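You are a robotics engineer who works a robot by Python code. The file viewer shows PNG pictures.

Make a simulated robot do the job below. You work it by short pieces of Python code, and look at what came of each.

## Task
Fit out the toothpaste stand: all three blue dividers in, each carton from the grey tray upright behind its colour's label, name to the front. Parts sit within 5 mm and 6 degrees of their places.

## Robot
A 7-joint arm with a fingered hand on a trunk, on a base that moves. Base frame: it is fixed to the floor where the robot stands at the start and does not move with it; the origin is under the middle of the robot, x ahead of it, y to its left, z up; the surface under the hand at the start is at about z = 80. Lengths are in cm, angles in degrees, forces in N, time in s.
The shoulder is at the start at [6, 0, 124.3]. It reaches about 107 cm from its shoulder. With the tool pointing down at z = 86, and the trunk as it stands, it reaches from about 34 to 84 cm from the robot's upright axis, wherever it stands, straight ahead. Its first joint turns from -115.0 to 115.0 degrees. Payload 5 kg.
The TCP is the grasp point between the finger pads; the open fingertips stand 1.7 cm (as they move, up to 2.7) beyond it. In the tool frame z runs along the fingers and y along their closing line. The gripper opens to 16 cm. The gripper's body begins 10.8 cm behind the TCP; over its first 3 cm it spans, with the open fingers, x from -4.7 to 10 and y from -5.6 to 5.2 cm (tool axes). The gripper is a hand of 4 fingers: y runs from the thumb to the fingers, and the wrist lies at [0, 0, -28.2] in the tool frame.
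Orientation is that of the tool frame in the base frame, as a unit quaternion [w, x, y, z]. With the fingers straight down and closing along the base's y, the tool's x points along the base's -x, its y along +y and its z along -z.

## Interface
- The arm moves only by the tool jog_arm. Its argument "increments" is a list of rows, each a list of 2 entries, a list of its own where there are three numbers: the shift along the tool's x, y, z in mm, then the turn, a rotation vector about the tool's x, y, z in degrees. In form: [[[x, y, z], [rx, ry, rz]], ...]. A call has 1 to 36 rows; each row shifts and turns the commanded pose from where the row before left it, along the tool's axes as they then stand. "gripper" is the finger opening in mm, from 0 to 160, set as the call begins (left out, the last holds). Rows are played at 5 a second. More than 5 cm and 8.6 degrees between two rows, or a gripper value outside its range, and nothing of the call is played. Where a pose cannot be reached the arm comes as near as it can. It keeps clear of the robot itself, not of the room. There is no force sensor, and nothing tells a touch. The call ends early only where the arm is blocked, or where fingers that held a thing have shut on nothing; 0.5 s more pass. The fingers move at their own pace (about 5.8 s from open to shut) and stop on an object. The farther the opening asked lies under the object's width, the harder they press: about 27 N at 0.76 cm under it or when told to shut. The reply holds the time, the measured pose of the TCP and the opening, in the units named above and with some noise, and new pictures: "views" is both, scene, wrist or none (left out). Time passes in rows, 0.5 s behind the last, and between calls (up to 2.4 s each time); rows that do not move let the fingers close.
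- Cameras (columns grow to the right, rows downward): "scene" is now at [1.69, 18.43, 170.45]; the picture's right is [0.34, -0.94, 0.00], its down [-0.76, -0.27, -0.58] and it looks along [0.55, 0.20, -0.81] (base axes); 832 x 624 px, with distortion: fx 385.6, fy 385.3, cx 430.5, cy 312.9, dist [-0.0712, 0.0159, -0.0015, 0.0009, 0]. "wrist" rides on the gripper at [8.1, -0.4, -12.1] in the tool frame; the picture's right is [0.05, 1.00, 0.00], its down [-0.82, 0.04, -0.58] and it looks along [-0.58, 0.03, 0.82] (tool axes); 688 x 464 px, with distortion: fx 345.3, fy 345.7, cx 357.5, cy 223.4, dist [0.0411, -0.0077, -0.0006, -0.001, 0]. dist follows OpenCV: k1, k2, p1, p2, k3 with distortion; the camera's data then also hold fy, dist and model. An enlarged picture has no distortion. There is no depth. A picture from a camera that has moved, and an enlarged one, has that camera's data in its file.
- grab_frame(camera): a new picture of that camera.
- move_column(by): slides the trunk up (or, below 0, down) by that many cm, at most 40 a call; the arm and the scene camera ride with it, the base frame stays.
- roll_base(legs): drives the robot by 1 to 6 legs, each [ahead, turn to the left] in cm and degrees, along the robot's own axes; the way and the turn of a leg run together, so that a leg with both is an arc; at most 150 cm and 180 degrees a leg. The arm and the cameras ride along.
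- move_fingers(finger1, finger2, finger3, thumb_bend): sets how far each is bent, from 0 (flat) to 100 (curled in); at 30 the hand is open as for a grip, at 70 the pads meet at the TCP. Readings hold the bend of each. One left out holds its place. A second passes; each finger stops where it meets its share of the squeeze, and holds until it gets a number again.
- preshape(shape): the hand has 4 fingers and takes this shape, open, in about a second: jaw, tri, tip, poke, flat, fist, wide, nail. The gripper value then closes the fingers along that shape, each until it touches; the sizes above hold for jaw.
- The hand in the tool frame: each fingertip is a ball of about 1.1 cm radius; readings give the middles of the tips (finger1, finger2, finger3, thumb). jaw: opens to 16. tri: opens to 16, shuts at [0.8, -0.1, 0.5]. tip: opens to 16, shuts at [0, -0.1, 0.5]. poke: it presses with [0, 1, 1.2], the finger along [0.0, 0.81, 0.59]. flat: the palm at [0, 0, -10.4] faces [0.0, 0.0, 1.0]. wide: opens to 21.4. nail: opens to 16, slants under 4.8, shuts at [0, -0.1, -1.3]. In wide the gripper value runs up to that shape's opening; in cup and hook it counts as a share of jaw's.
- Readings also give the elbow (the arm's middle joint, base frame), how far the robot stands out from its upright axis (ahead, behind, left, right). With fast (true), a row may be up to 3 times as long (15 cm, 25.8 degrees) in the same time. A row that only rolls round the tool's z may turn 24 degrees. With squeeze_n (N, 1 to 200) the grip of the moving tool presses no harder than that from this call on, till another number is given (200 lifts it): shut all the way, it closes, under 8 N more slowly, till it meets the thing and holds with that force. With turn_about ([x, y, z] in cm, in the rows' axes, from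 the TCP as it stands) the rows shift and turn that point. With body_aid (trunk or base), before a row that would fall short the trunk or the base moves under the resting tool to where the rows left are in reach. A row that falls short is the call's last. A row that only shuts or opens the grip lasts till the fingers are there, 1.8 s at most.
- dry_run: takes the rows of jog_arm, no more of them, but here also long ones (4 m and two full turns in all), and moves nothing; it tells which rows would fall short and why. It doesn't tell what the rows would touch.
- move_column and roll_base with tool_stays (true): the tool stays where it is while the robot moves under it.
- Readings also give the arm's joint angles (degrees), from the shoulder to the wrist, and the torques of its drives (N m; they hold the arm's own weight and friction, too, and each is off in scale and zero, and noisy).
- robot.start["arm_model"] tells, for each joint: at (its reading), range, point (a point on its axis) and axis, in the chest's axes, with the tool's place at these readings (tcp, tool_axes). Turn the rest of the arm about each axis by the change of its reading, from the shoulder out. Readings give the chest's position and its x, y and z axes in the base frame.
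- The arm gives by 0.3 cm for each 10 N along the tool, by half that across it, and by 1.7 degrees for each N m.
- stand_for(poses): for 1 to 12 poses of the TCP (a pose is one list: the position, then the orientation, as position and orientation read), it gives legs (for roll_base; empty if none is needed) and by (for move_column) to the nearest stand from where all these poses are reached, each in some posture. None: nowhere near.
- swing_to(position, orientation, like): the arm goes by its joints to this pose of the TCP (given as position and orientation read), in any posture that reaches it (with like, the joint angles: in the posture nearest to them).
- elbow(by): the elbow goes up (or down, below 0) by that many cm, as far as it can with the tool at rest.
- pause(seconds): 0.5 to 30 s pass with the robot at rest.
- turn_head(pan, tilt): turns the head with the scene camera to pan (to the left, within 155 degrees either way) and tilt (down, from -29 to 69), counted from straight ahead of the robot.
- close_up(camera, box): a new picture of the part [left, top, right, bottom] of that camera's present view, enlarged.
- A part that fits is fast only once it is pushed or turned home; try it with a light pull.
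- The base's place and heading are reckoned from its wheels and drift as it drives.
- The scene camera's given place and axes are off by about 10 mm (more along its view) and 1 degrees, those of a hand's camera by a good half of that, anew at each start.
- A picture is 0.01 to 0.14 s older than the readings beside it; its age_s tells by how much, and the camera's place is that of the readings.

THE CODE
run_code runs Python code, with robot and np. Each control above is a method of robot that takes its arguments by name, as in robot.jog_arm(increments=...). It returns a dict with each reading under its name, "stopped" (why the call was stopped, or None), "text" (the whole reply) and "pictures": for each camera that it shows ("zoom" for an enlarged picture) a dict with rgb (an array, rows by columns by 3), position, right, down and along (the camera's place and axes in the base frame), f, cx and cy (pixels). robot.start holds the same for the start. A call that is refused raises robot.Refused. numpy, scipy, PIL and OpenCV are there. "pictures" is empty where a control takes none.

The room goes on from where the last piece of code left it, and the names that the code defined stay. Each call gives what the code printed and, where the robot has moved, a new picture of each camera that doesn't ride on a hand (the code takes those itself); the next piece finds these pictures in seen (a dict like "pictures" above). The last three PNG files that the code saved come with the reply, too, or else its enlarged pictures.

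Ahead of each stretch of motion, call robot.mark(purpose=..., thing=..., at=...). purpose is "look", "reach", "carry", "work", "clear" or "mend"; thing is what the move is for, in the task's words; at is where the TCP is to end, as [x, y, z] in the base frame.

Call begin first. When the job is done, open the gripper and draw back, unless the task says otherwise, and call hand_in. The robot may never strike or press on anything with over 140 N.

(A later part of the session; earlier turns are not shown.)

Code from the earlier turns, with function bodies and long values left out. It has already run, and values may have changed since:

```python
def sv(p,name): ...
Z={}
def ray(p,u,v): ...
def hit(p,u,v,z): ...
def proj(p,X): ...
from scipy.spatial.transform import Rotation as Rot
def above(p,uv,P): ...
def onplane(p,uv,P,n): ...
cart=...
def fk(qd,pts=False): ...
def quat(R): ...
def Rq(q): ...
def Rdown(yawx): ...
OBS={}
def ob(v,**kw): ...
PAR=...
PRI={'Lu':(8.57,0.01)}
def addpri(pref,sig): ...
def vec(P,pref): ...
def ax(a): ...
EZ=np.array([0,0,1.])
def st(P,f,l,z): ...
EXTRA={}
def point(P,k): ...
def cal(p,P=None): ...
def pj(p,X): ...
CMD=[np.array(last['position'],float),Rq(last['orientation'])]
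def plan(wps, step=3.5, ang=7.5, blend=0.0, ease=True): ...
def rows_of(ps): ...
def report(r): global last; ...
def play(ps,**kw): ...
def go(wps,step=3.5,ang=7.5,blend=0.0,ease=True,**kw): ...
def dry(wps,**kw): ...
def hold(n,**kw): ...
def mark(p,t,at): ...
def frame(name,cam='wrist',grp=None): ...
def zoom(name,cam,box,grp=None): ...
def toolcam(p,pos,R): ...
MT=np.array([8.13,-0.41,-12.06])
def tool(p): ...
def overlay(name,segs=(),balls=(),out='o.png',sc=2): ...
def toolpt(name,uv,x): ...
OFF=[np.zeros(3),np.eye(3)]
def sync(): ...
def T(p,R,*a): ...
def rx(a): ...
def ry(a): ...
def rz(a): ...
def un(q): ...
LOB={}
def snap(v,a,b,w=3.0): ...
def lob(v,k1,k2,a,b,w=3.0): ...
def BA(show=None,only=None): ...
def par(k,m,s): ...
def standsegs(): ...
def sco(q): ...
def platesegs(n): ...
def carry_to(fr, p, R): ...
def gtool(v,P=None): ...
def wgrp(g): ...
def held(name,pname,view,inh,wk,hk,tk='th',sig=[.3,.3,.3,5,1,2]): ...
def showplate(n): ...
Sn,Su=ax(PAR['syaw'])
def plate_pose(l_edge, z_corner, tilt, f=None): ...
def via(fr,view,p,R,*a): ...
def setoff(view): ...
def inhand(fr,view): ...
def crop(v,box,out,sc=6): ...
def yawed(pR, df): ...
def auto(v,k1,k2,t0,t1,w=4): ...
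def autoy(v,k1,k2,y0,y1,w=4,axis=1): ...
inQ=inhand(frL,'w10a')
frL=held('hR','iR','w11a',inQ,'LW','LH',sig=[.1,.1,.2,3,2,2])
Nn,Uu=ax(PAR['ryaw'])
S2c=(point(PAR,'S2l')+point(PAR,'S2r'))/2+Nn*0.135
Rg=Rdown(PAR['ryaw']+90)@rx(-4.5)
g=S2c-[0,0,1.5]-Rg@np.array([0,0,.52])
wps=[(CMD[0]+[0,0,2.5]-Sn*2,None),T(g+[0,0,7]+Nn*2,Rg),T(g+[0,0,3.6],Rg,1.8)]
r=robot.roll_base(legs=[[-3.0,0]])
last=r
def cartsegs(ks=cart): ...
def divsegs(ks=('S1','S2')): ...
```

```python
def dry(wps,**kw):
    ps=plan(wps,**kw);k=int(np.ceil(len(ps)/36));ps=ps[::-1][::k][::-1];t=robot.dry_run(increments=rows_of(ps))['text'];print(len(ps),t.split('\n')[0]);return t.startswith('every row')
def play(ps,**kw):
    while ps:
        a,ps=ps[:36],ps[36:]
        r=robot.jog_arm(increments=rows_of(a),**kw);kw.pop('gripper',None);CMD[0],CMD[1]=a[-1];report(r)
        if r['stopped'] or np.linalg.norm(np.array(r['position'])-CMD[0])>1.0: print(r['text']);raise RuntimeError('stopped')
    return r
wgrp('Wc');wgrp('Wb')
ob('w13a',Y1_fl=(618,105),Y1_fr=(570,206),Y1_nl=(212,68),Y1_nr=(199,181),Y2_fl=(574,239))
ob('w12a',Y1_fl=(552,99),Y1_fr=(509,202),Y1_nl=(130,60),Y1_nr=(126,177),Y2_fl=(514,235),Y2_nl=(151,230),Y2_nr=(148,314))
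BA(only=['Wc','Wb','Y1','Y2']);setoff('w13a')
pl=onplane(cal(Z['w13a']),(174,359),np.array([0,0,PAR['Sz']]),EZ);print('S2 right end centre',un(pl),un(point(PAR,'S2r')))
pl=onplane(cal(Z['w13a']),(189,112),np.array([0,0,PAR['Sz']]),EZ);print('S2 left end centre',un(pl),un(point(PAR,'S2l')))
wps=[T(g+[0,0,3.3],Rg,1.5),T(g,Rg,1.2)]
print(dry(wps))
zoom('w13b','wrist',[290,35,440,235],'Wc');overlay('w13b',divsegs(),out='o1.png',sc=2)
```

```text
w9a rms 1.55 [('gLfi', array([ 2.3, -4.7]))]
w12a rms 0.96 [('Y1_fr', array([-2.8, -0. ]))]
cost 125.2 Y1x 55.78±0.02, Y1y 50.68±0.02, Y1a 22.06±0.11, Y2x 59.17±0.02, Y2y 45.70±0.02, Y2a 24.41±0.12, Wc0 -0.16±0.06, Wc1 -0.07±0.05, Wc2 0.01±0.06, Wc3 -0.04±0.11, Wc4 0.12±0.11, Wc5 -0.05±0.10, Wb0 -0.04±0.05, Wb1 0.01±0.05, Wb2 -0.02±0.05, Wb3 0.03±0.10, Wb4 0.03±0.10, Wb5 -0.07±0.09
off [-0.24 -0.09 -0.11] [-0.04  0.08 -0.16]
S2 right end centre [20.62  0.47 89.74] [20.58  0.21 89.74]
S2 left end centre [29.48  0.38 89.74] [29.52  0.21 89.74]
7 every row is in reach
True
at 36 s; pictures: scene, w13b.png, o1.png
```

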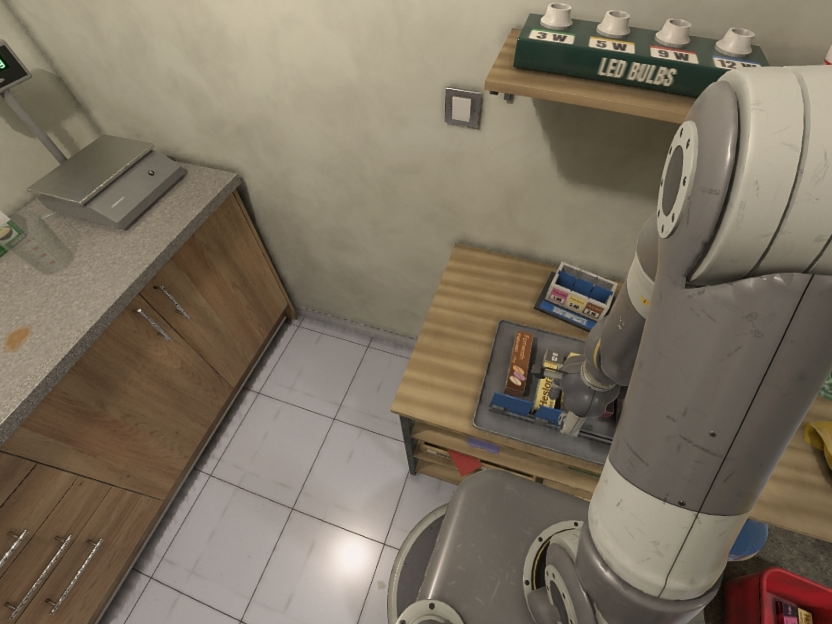

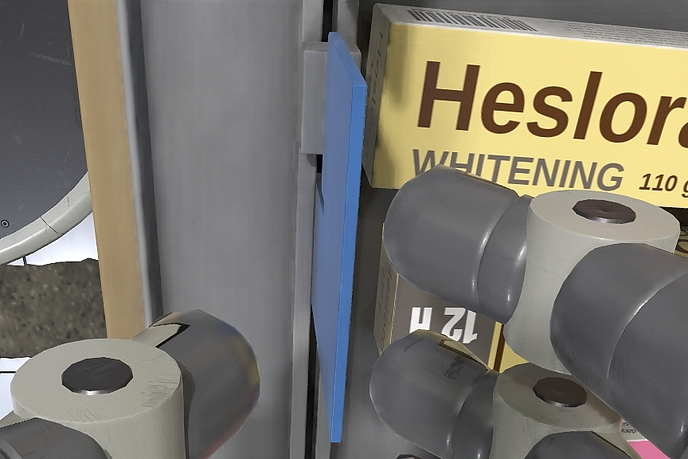

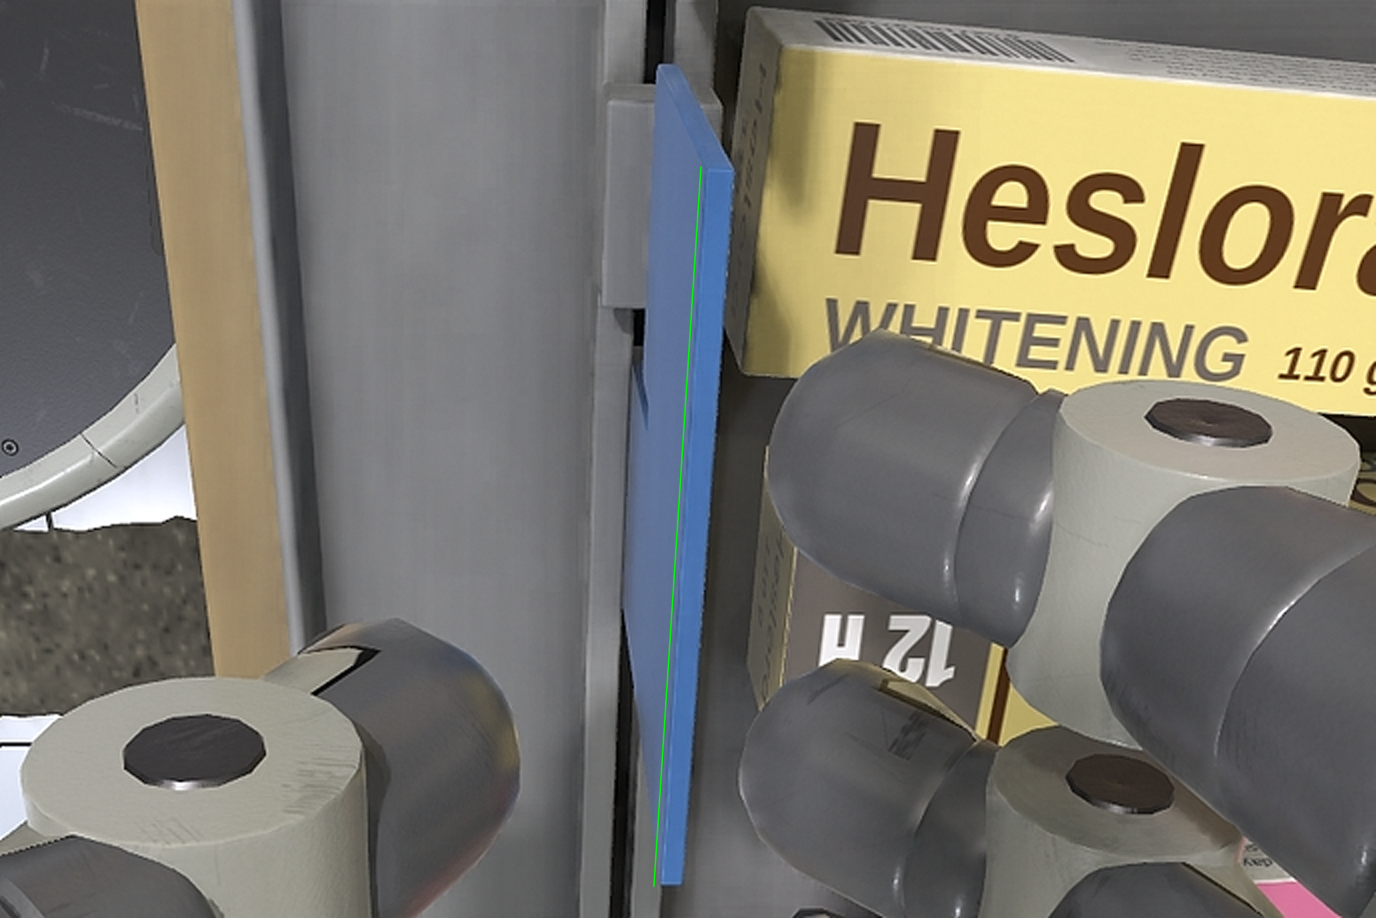

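```python
S2c=S2c+Nn*0.08;g=S2c-[0,0,1.5]-Rg@np.array([0,-0.05,.52])
mark('reach','short blue divider',g)
go([T(g+[0,0,3.3],Rg,1.5),T(g,Rg,1.2)])
hold(1,gripper=0,squeeze_n=18)
zoom('w14a','wrist',[215,0,515,300],'Wd');zoom('s14a','scene',[500,365,600,445],'Sd');
Rs=Rdown(PAR['syaw'])@rx(-4.8)
tp=CMD[0]+OFF[0];tR=OFF[1]@CMD[1]
over=st(PAR,0,-PAR['gp']/2,PAR['szt']+1.0+(tp[2]-80.05))
print(tp,over)
wps=[T(tp+[0,0,2.5],tR,1.0),T(tp+[0,0,8.5]+Nn*1.5,tR,3),T(over-Sn*10+[0,0,1.3],Rs),T(over+[0,0,0.6]-Sn*1.0,Rs,2.5),T(over,Rs,1)]
ok=dry(wps,blend=1.2)
```

```text
t 37.4 stopped None pos [39.88, 41.4, 88.74] err [ 0.    0.05 -0.13] [-0.43  0.1  -0.08] gap 2.11
  bend: [65.0, 65.0, 65.0, 64.0] | fingertips: [[3.06, 2.03, 0.52], [0.0, 2.09, 0.66], [-3.0, 1.97, 0.64], [0.05, -2.29, 0.36]] | joint angles: [-8.0, 31.1, -4.0, 143.5, 56.2, 2.3, -55.9] | joint torques: [0.77, -18.63, 0.64, -2.12, -0.14, -0.11, -0.03] | elbow: [30.54, 38.74, 155.21]
t 39.3 stopped None pos [39.89, 41.4, 88.77] err [ 0.01  0.05 -0.1 ] [-0.27  0.13 -0.07] gap 0.1
  bend: [71.0, 71.0, 71.0, 69.0] | fingertips: [[3.03, 0.83, 0.59], [-0.03, 0.79, 0.47], [-3.04, 0.77, 0.6], [-0.02, -1.33, 0.31]] | joint angles: [-7.7, 31.0, -3.8, 143.6, 56.1, 2.3, -55.9] | joint torques: [1.08, -18.01, 0.32, -1.89, -0.14, -0.11, 0.03] | elbow: [30.31, 38.1, 155.33]
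[39.64 41.27 88.76] [77.62 53.25 97.67]
26 every row is in reach
at 39 s; pictures: scene, w14a.png, s14a.png
```

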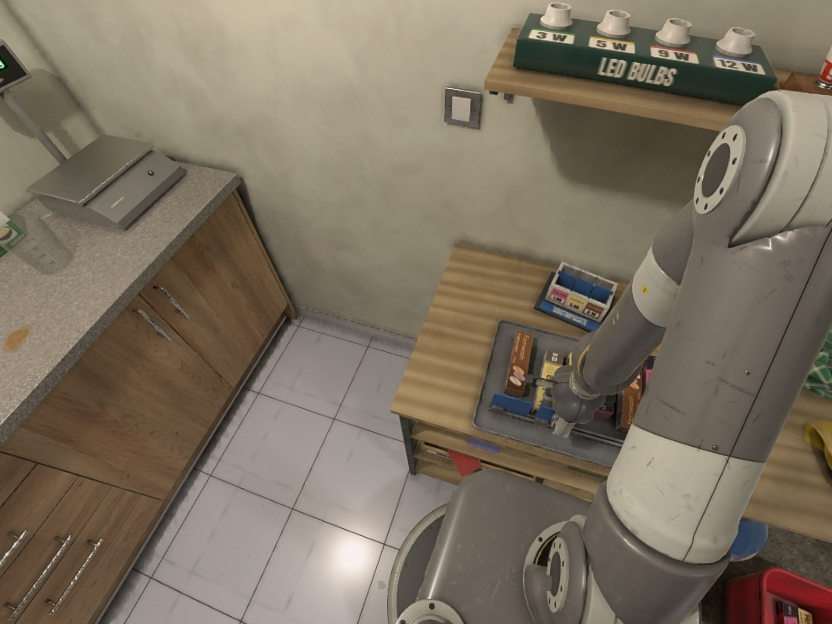

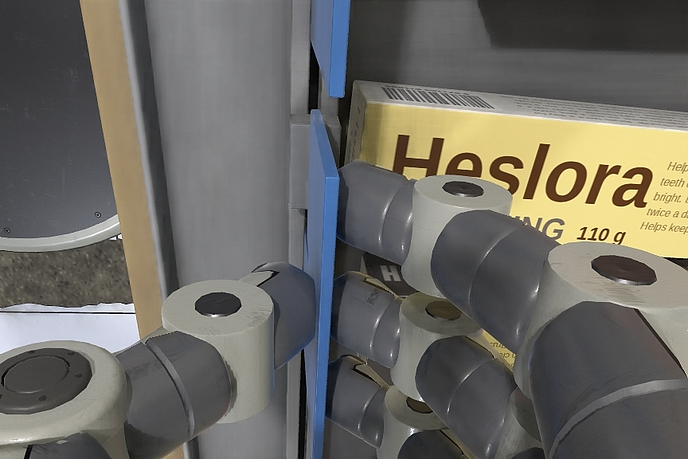

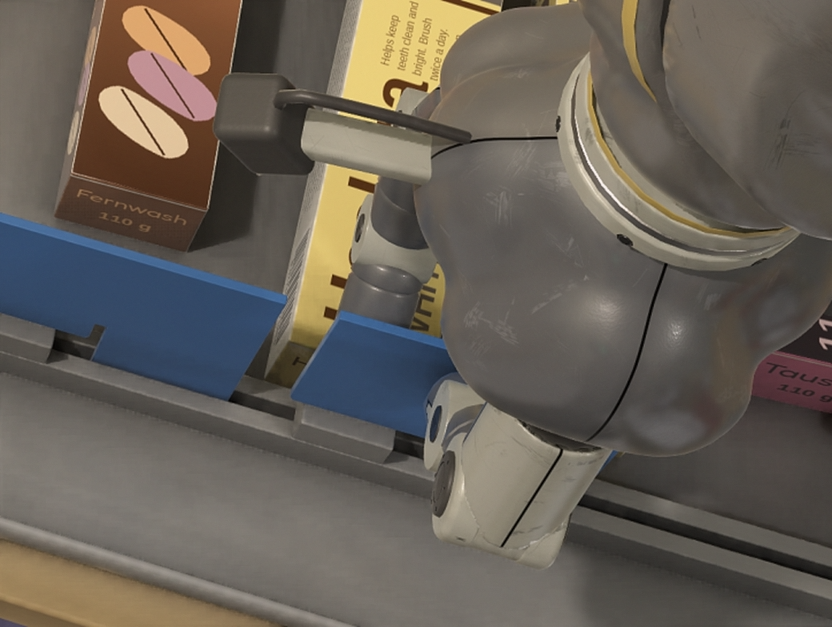

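```python
over=over+[0,0,0.8]
inS=(tR.T@(S2c-tp),tR.T@Rdown(PAR['ryaw']+90))
wps=[T(tp+[0,0,2.5],tR,1.0),T(tp+[0,0,9]+Nn*1.5,tR,3),T(over-Sn*10+[0,0,0.8],Rs),T(over+[0,0,0.3]-Sn*1.0,Rs,2.5),T(over,Rs,1)]
assert dry(wps,blend=1.2)
mark('carry','short blue divider',over)
go(wps,blend=1.2)
zoom('w15a','wrist',[185,0,515,220],'We');zoom('w15b','wrist',[255,180,455,330],'We');zoom('s15','scene',[535,228,635,318],'Se');
```

```text
26 every row is in reach
t 45.4 stopped None pos [78.01, 53.33, 98.43] err [ 0.15 -0.   -0.15] [ 0.07 -0.19 -0.15] gap 0.08
  bend: [71.0, 71.0, 71.0, 69.0] | fingertips: [[3.03, 0.83, 0.59], [-0.03, 0.79, 0.47], [-3.04, 0.77, 0.6], [-0.02, -1.33, 0.31]] | joint angles: [-24.8, 73.4, -59.3, 54.2, 26.6, 89.9, 52.2] | joint torques: [0.53, -34.47, -9.42, -5.91, -0.33, -0.12, 0.1] | elbow: [38.76, 52.08, 133.29]
at 45 s; pictures: scene, w15a.png, w15b.png, s15.png
```

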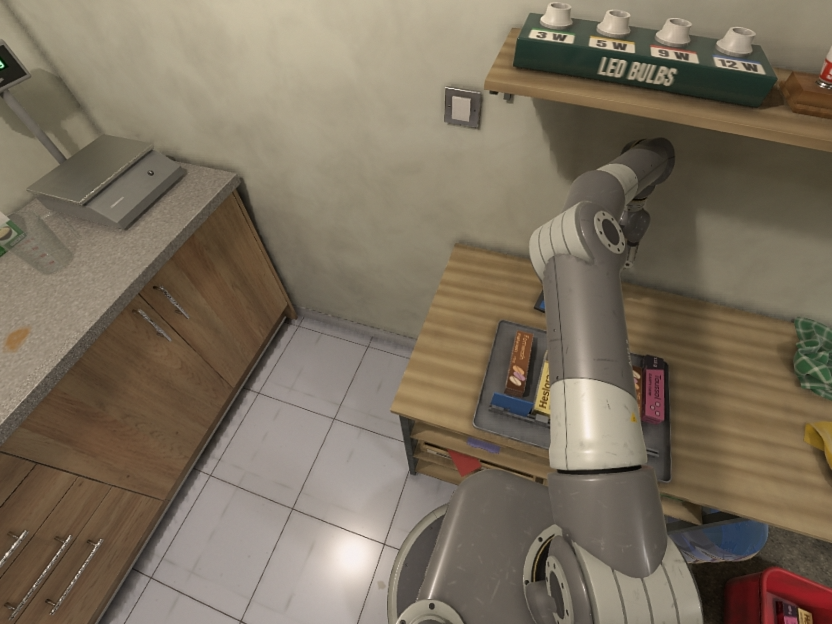

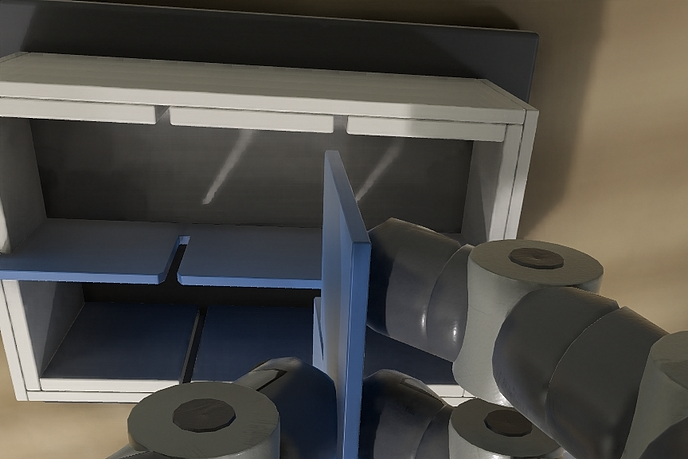

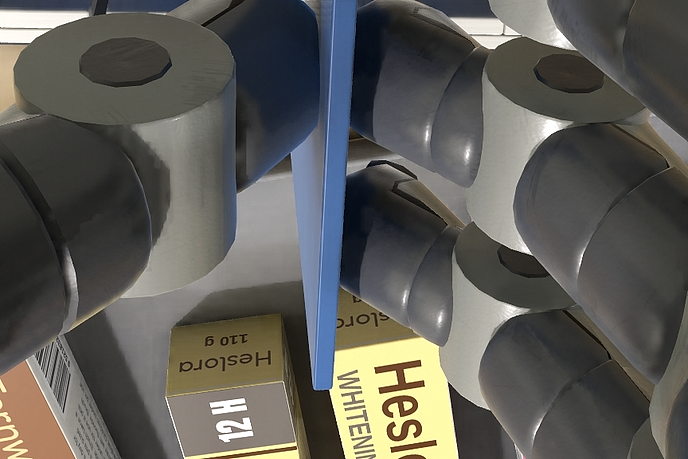

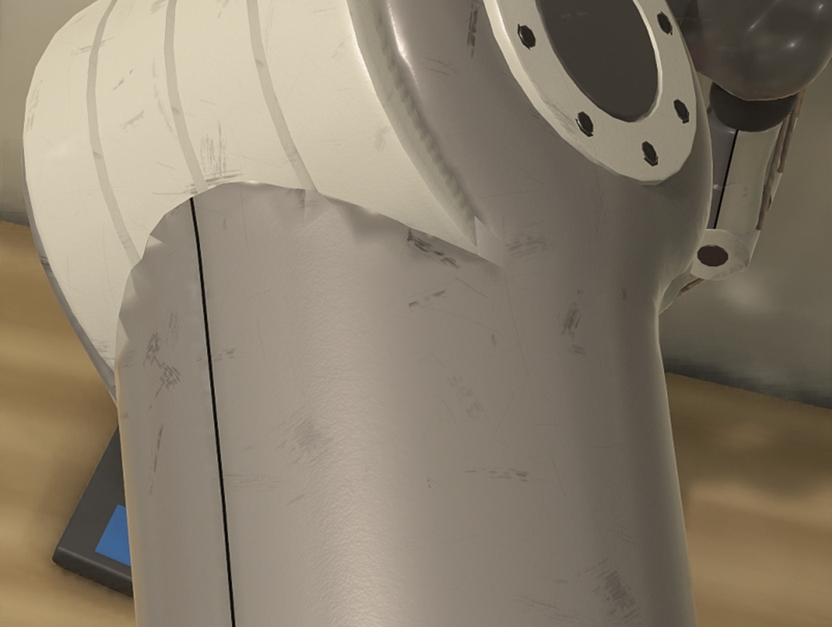

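```python
par('SH',9.71,.05);par('SH2',6.3,.1)
def heldS(name,view,inh,sig):
    fr=held(name,'i'+name,view,inh,'SWd','SH',sig=sig)
    for a,sx in(('p',1),('m',-1)):
        for b,sy in(('p',1),('m',-1)):
            def f(P,sx=sx,sy=sy):
                p,R=fr(P);return p+R@np.array([sx*P['SWd']/2,sy*P['th']/2,P['SH2']])
            EXTRA[name+a+b+'s']=f
    return fr
EXTRA['S1s']=lambda P:point(P,'S1l')-EZ*P['SH2'];EXTRA['S2s']=lambda P:point(P,'S2l')-EZ*P['SH2']
EXTRA['S1t']=lambda P:point(P,'S1r')-EZ*P['SH2'];EXTRA['S2t']=lambda P:point(P,'S2r')-EZ*P['SH2']
lob('d1','S1s','S1t',(98,380),(225,374));lob('d1','S2s','S2t',(462,360),(595,354))
frS=heldS('ha','w15a',inS,[.12,.2,.12,5,.3,2])
ob('w15a',BR=(538,111),FL=(20,400),gB1l=(156,105),gB1r=(170.5,106),gB1li=(155,123),gB1ri=(169.5,124),gB2l=(333.5,115.5),gB2r=(348,116.5),gB2li=(332,132.5),gB2ri=(346,133.5),BRb=(487,79),
   happt=(371,243),hapmt=(354,242.5),hapms=(326,150.5),happs=(338,151))
ob('w15b',hammt=(313,389),hampt=(331,389))
lob('w15a','hapms','hamms',(325,160),(321,290),2);lob('w15a','hapmb','hammb',(314,302),(313,360),2);lob('w15b','hammt','hammb',(311,370),(292,165));lob('w15a','happs','happt',(341,160),(368,235),2)
lob('w15a','FL','FR',(25,400),(130,402));lob('w15a','BR','FR',(537,120),(519,232))
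BA(only=['iha','We','SH']);showplate('ha');setoff('w15a')
def ssegs(n): return [[point(PAR,n+k) for k in('pmt','mmt','mmb')]+[(point(PAR,n+'mmb')*.52+point(PAR,n+'pmb')*.48)],[point(PAR,n+k) for k in('mmt','mpt','ppt','pmt','pms','pps','ppt')],[point(PAR,n+'pms'),(point(PAR,n+'pms')+point(PAR,n+'mms'))/2]]
for i,v in enumerate(('w15a','w15b')): overlay(v,standsegs()+ssegs('ha'),out='o%d.png'%i)
```

```text
w9a rms 1.55 [('gLfi', array([ 2.3, -4.7]))]
w12a rms 0.96 [('Y1_fr', array([-2.8, -0. ]))]
w15a rms 0.95 [('FL', array([-3.7, -0.1]))]
cost 145.9 SH 9.71±0.05, SH2 6.44±0.03, iha0 -0.04±0.01, iha1 -0.09±0.01, iha2 0.05±0.02, iha3 1.50±0.08, iha4 -0.14±0.13, iha5 -0.18±0.07, We0 -0.04±0.04, We1 0.20±0.05, We2 0.15±0.04, We3 0.15±0.12, We4 0.06±0.10, We5 -0.05±0.08
pb [ 4.62 -1.9   1.87]
mb [-4.32 -1.93  1.84]
pt [ 4.59 -2.13 11.57]
mt [-4.35 -2.16 11.54]
off [-0.13  0.18  0.01] [ 0.2  -0.22 -0.12]
at 45 s; pictures: o0.png, o1.png
```

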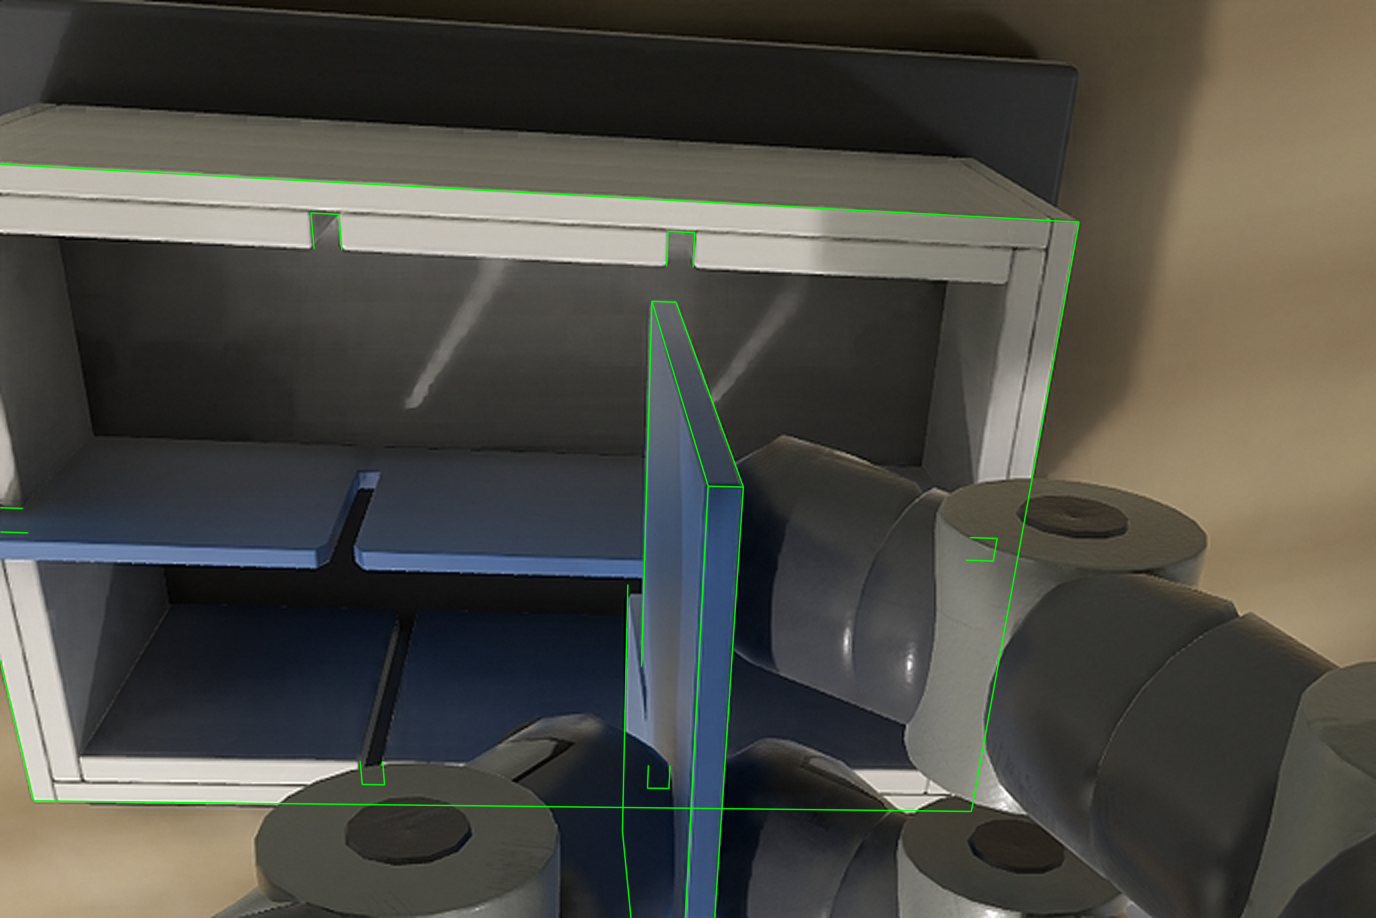

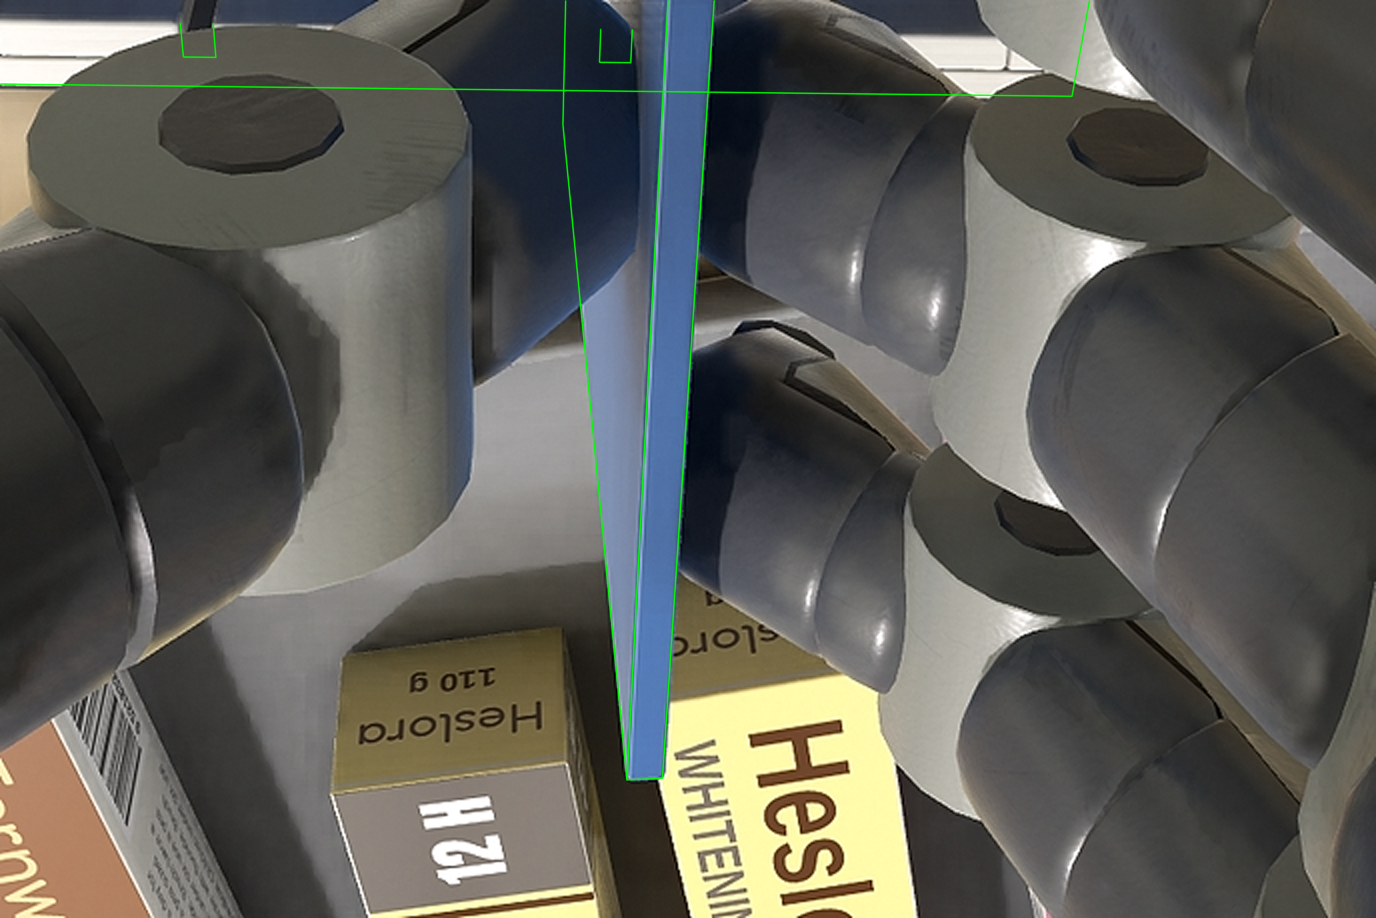

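```python
RS=Rdown(PAR['syaw'])
def sp(f,l,zb): return st(PAR,f,l,PAR['szt']+zb+PAR['SH']),RS
l0=-PAR['gp']/2
wps=[via(frS,'w15a',*sp(0.1,l0,1.45),0.4),via(frS,'w15a',*sp(0.1,l0,0.25),0.5)]
mark('carry','short blue divider',wps[-1][0]+OFF[0]-[0,0,5.7])
go(wps)
def look_short(n,prev,prevfr,prevview):
    zoom(n+'a','wrist',[185,0,515,220],'W'+n);zoom(n+'b','wrist',[255,180,455,330],'W'+n)
    fr=heldS(n,n+'a',inhand(prevfr,prevview),[.1,.1,.1,3,1,2])
    return fr
frS2=look_short('hb','ha',frS,'w15a')
for i,v in enumerate(('hba','hbb')): overlay(v,standsegs()+ssegs('hb'),out='o%d.png'%i)
```

```text
t 46.8 stopped None pos [78.03, 52.99, 96.97] err [ 0.11  0.01 -0.01] [0.16 0.   0.05] gap 0.08
  bend: [71.0, 71.0, 71.0, 69.0] | fingertips: [[3.03, 0.83, 0.59], [-0.03, 0.79, 0.47], [-3.04, 0.77, 0.6], [-0.02, -1.33, 0.31]] | joint angles: [-24.5, 75.0, -59.2, 53.3, 26.3, 89.4, 53.1] | joint torques: [0.66, -34.24, -8.65, -5.75, -0.26, -0.25, 0.07] | elbow: [38.72, 52.32, 132.51]
at 47 s; pictures: scene, hbb.png, o0.png, o1.png
```

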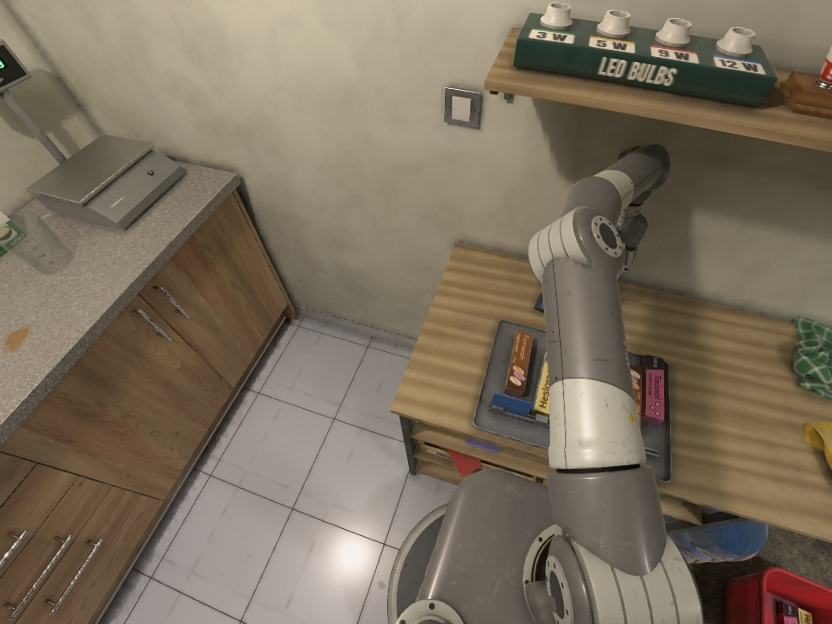

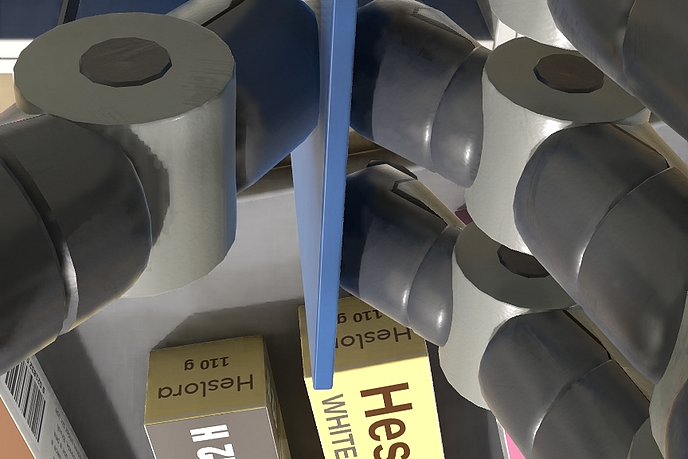

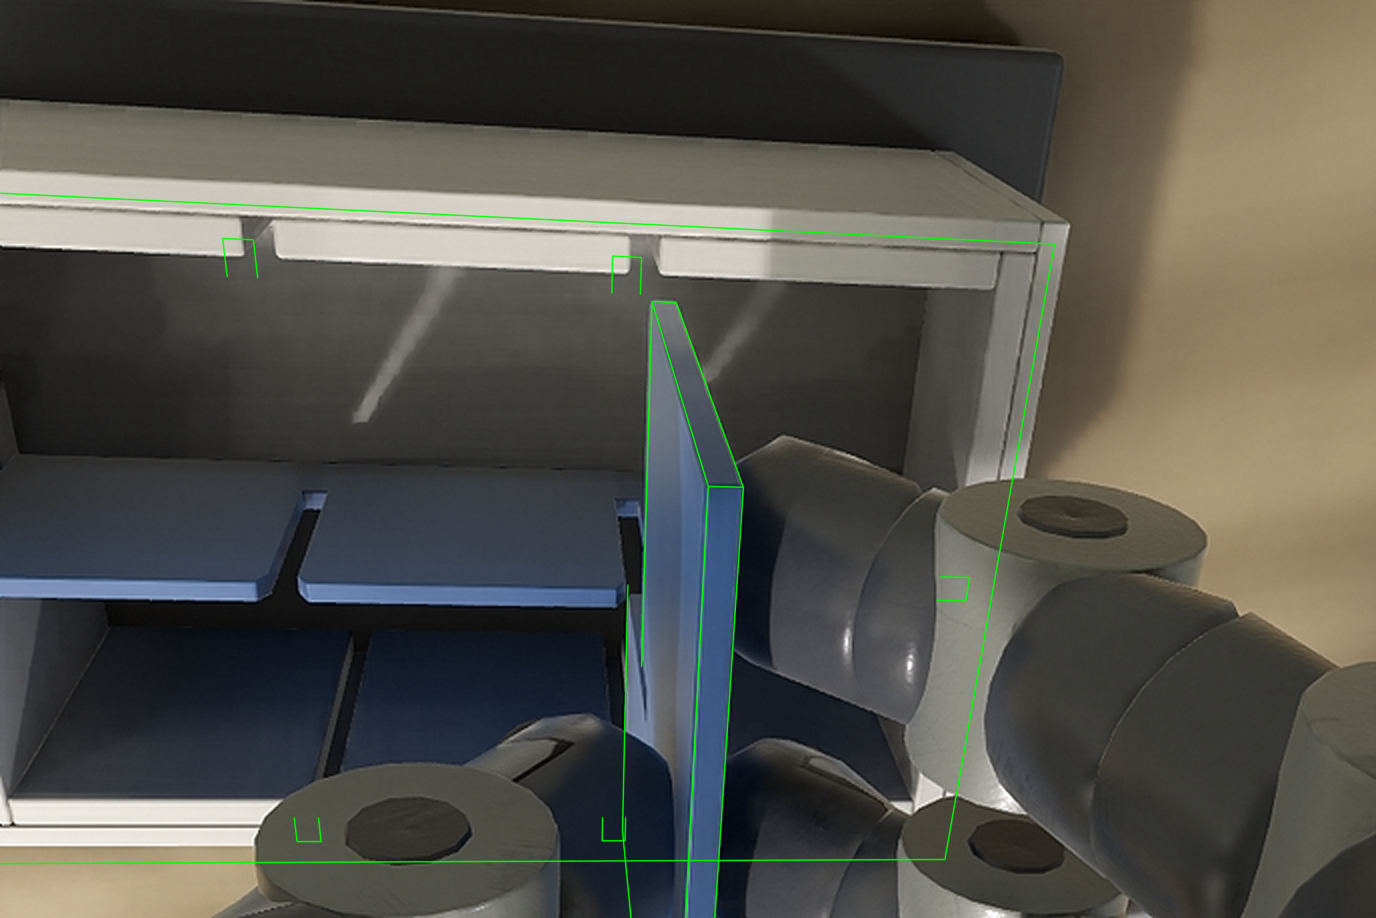

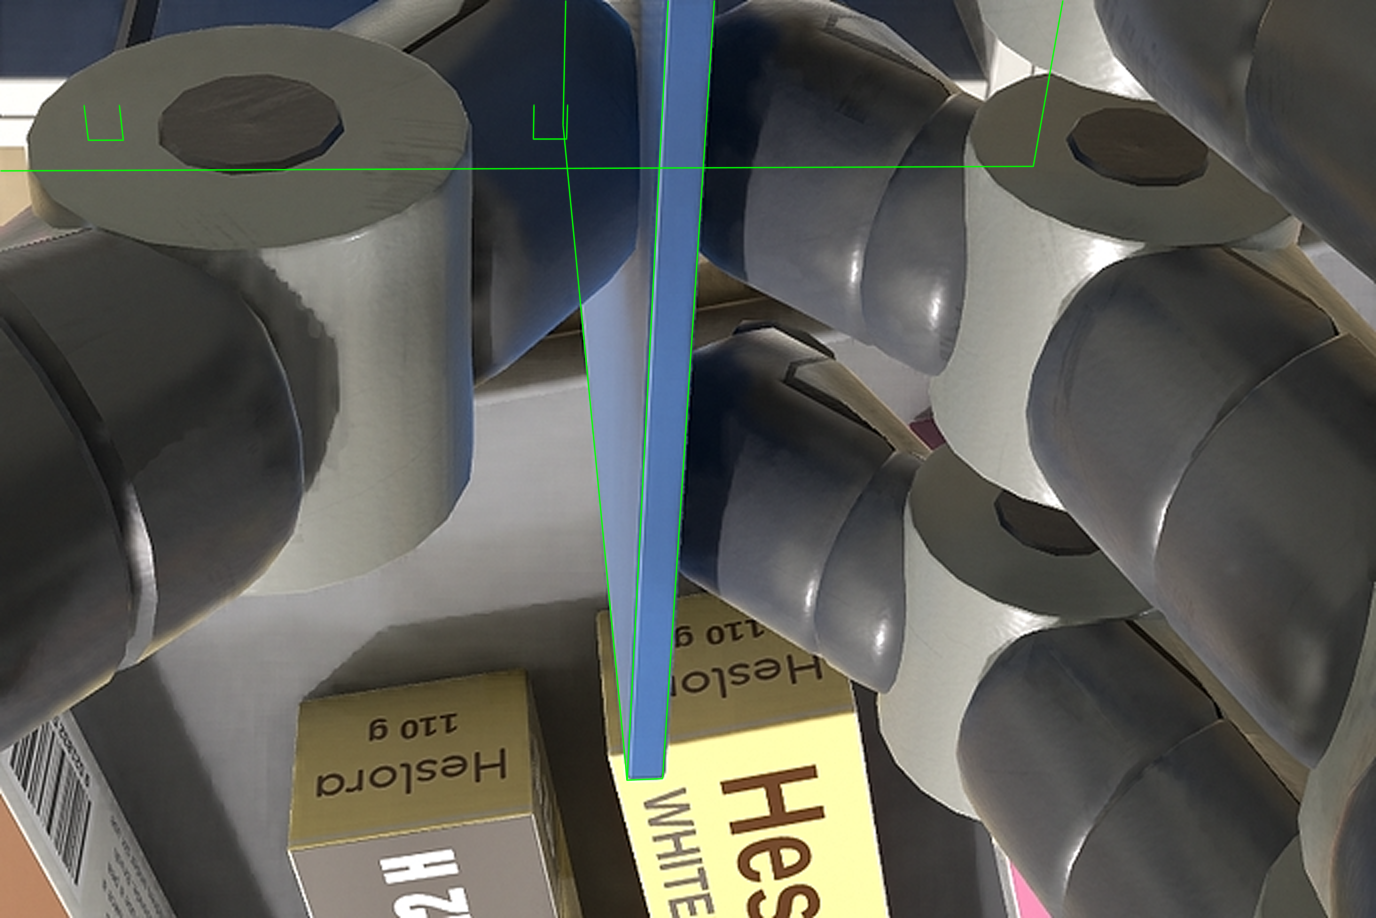

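```python
def ob2(v,**kw): ob(v,**{k:(x/2-.25,y/2-.25) for k,(x,y) in kw.items()})
def same_plate(n,src='ha',sa='w15a',sb='w15b'):
    for v,s in((n+'a',sa),(n+'b',sb)):
        ob(v,**{n+k[len(src):]:x for k,x in OBS[s].items() if k.startswith(src)})
        for (k1,k2),ab in LOB[s].items():
            if k1.startswith(src): lob(v,n+k1[len(src):],n+k2[len(src):],ab[0],ab[1],2)
def loosen(g):
    for i in range(3): PRI[g+str(i)]=(0,.15)
ob2('hba',BR=(1069,224),gB1l=(241,216),gB1r=(273,218),gB1li=(245,256),gB1ri=(277,258),gB2l=(630,234),gB2r=(659,236),gB2li=(630,273),gB2ri=(659,275),BRb=(953,152))
lob('hba','FL','FR',(3,423),(122,422));lob('hba','BR','FR',(533,120),(514,232));same_plate('hb');loosen('Whb')
BA(only=['ihb','Whb']);showplate('hb');setoff('hba');print(l0)
overlay('hba',standsegs()+ssegs('hb'),out='o0.png')
```

```text
w9a rms 1.55 [('gLfi', array([ 2.3, -4.7]))]
w12a rms 0.96 [('Y1_fr', array([-2.8, -0. ]))]
w15a rms 0.95 [('FL', array([-3.7, -0.1]))]
cost 153.1 ihb0 -0.00±0.01, ihb1 -0.00±0.01, ihb2 0.01±0.02, ihb3 0.01±0.08, ihb4 -0.04±0.14, ihb5 0.00±0.07, Whb0 -0.26±0.04, Whb1 0.19±0.04, Whb2 0.18±0.03, Whb3 -0.02±0.10, Whb4 0.02±0.10, Whb5 -0.02±0.08
pb [ 4.43 -2.49  0.22]
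mb [-4.5  -2.52  0.28]
pt [ 4.5  -2.49  9.93]
mt [-4.44 -2.52  9.99]
off [-0.2   0.15  0.02] [0.14 0.13 0.1 ]
-2.486624931248031
at 47 s; pictures: o0.png
```

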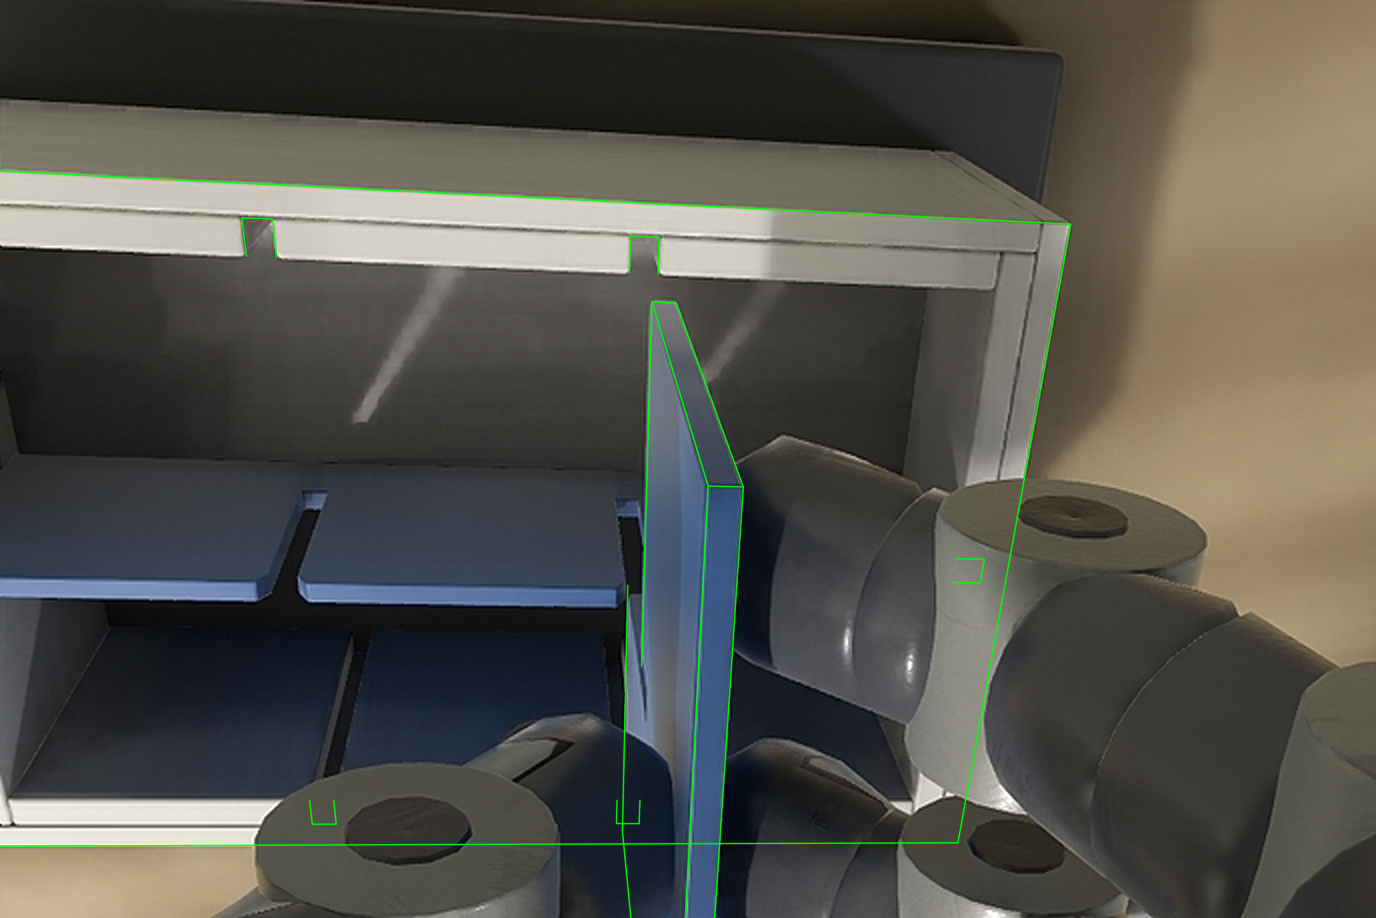

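```python
go([via(frS2,'hba',*sp(0.14,l0,0.15),0.12),via(frS2,'hba',*sp(0.14,l0,-0.5),0.25)])
frS3=look_short('hc','hb',frS2,'hba')
def predict(v):
    # start the view's pose from the commanded pose, which is steadier than the reading
    g=Z[v]['grp'];wgrp(g);loosen(g);p=Z[v];tp,tR=tool(p);R=OFF[1]@CMD[1];D=R@tR.T
    e=np.r_[CMD[0]+OFF[0]+R@MT-p['position'],np.degrees(Rot.from_matrix(D).as_rotvec())]
    for i in range(6): PAR[g+str(i)]=e[i];PRI[g+str(i)]=(e[i]*.6,.1 if i<3 else .13)
predict('hca')
for i,v in enumerate(('hca','hcb')): overlay(v,standsegs()+ssegs('hc'),out='o%d.png'%i,sc=2-i)
```

```text
t 48.2 stopped None pos [78.03, 53.03, 95.96] err [ 0.01  0.01 -0.27] [-0.07 -0.11 -0.16] gap 0.08
  bend: [71.0, 71.0, 71.0, 69.0] | fingertips: [[3.03, 0.83, 0.59], [-0.03, 0.79, 0.47], [-3.04, 0.77, 0.6], [-0.02, -1.33, 0.31]] | joint angles: [-24.9, 75.5, -59.1, 54.0, 27.3, 87.6, 54.2] | joint torques: [0.73, -34.69, -8.96, -5.15, -0.32, -0.38, 0.06] | elbow: [38.68, 52.6, 131.83]
at 48 s; pictures: scene, hcb.png, o0.png, o1.png
```

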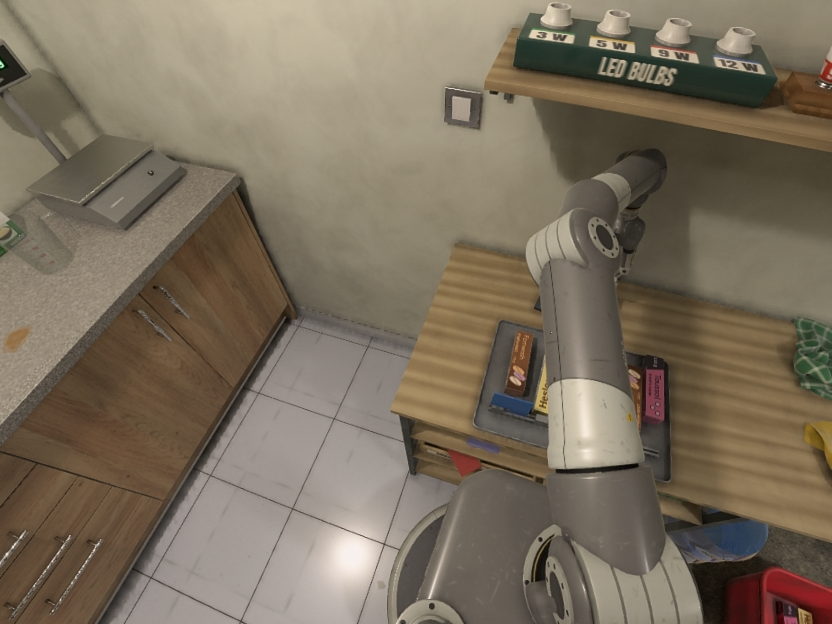

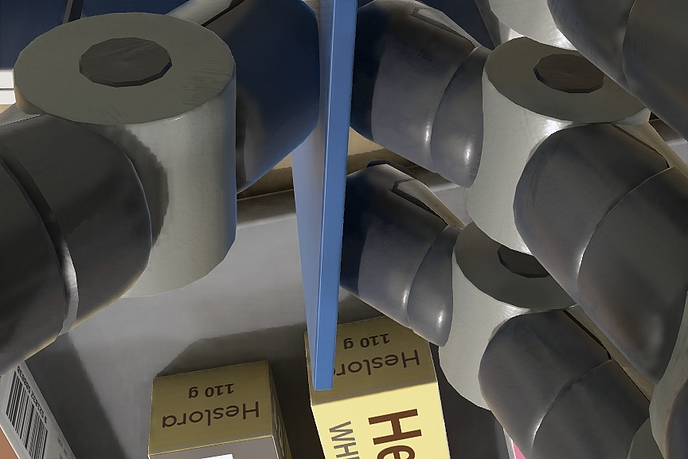

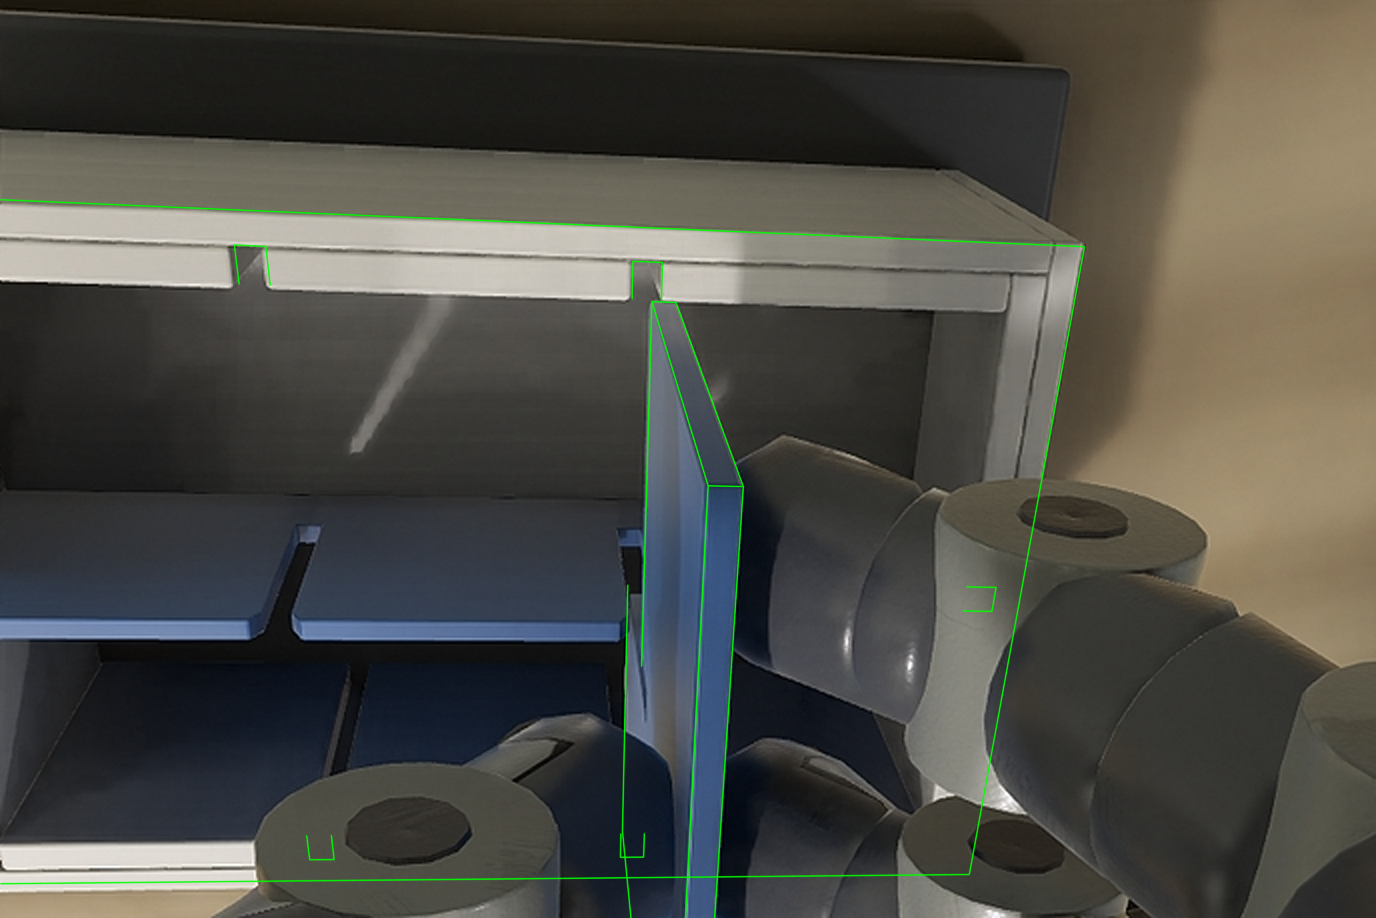

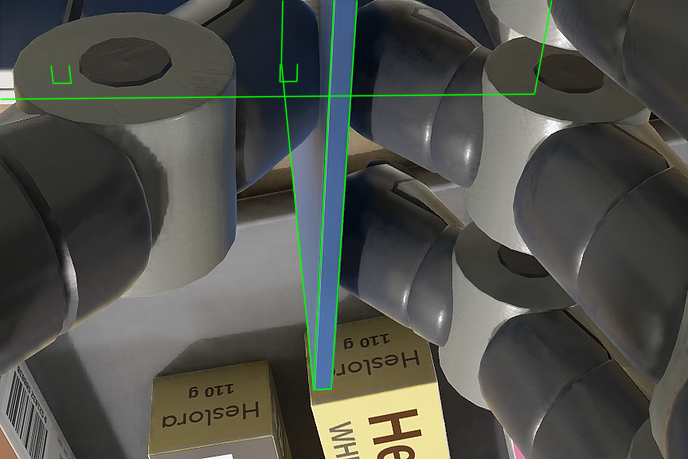

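```python
ob2('hca',BR=(1085,245),gB1l=(231,245),gB1r=(263,247),gB1li=(235,287),gB1ri=(267,288),gB2l=(631,261),gB2r=(662,262),gB2li=(631,301),BRb=(961,170))
lob('hca','FL','FR',(3,445),(122,444));lob('hca','BR','FR',(541,130),(523,232));same_plate('hc')
BA(only=['ihc','Whc']);showplate('hc');setoff('hca')
go([via(frS3,'hca',*sp(0.02,l0,-1.6),0.4),via(frS3,'hca',*sp(0.0,l0,-2.95),0.35)])
frS4=look_short('hd','hc',frS3,'hca');predict('hda')
for i,v in enumerate(('hda','hdb')): overlay(v,standsegs()+ssegs('hd'),out='o%d.png'%i,sc=2-i)
```

```text
w9a rms 1.55 [('gLfi', array([ 2.3, -4.7]))]
w12a rms 0.96 [('Y1_fr', array([-2.8, -0. ]))]
w15a rms 0.95 [('FL', array([-3.7, -0.1]))]
cost 160.6 ihc0 -0.00±0.01, ihc1 -0.00±0.01, ihc2 -0.00±0.02, ihc3 -0.01±0.08, ihc4 0.00±0.14, ihc5 0.01±0.07, Whc0 -0.16±0.04, Whc1 0.14±0.04, Whc2 0.10±0.03, Whc3 0.13±0.11, Whc4 0.12±0.10, Whc5 0.05±0.09
pb [ 4.6  -2.52 -0.6 ]
mb [-4.34 -2.49 -0.62]
pt [ 4.58 -2.49  9.11]
mt [-4.35 -2.46  9.09]
off [-0.22  0.16 -0.09] [ 0.01 -0.   -0.09]
t 50.0 stopped None pos [77.89, 52.9, 93.67] err [-0.02 -0.08 -0.21] [-0.1  -0.21  0.1 ] gap 0.08
  bend: [71.0, 71.0, 71.0, 69.0] | fingertips: [[3.03, 0.83, 0.59], [-0.03, 0.79, 0.47], [-3.04, 0.77, 0.6], [-0.02, -1.33, 0.31]] | joint angles: [-24.9, 76.9, -58.2, 54.5, 28.8, 85.1, 54.6] | joint torques: [0.77, -34.8, -8.76, -5.25, -0.34, -0.3, -0.02] | elbow: [38.68, 52.53, 131.18]
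at 50 s; pictures: scene, hdb.png, o0.png, o1.png
```

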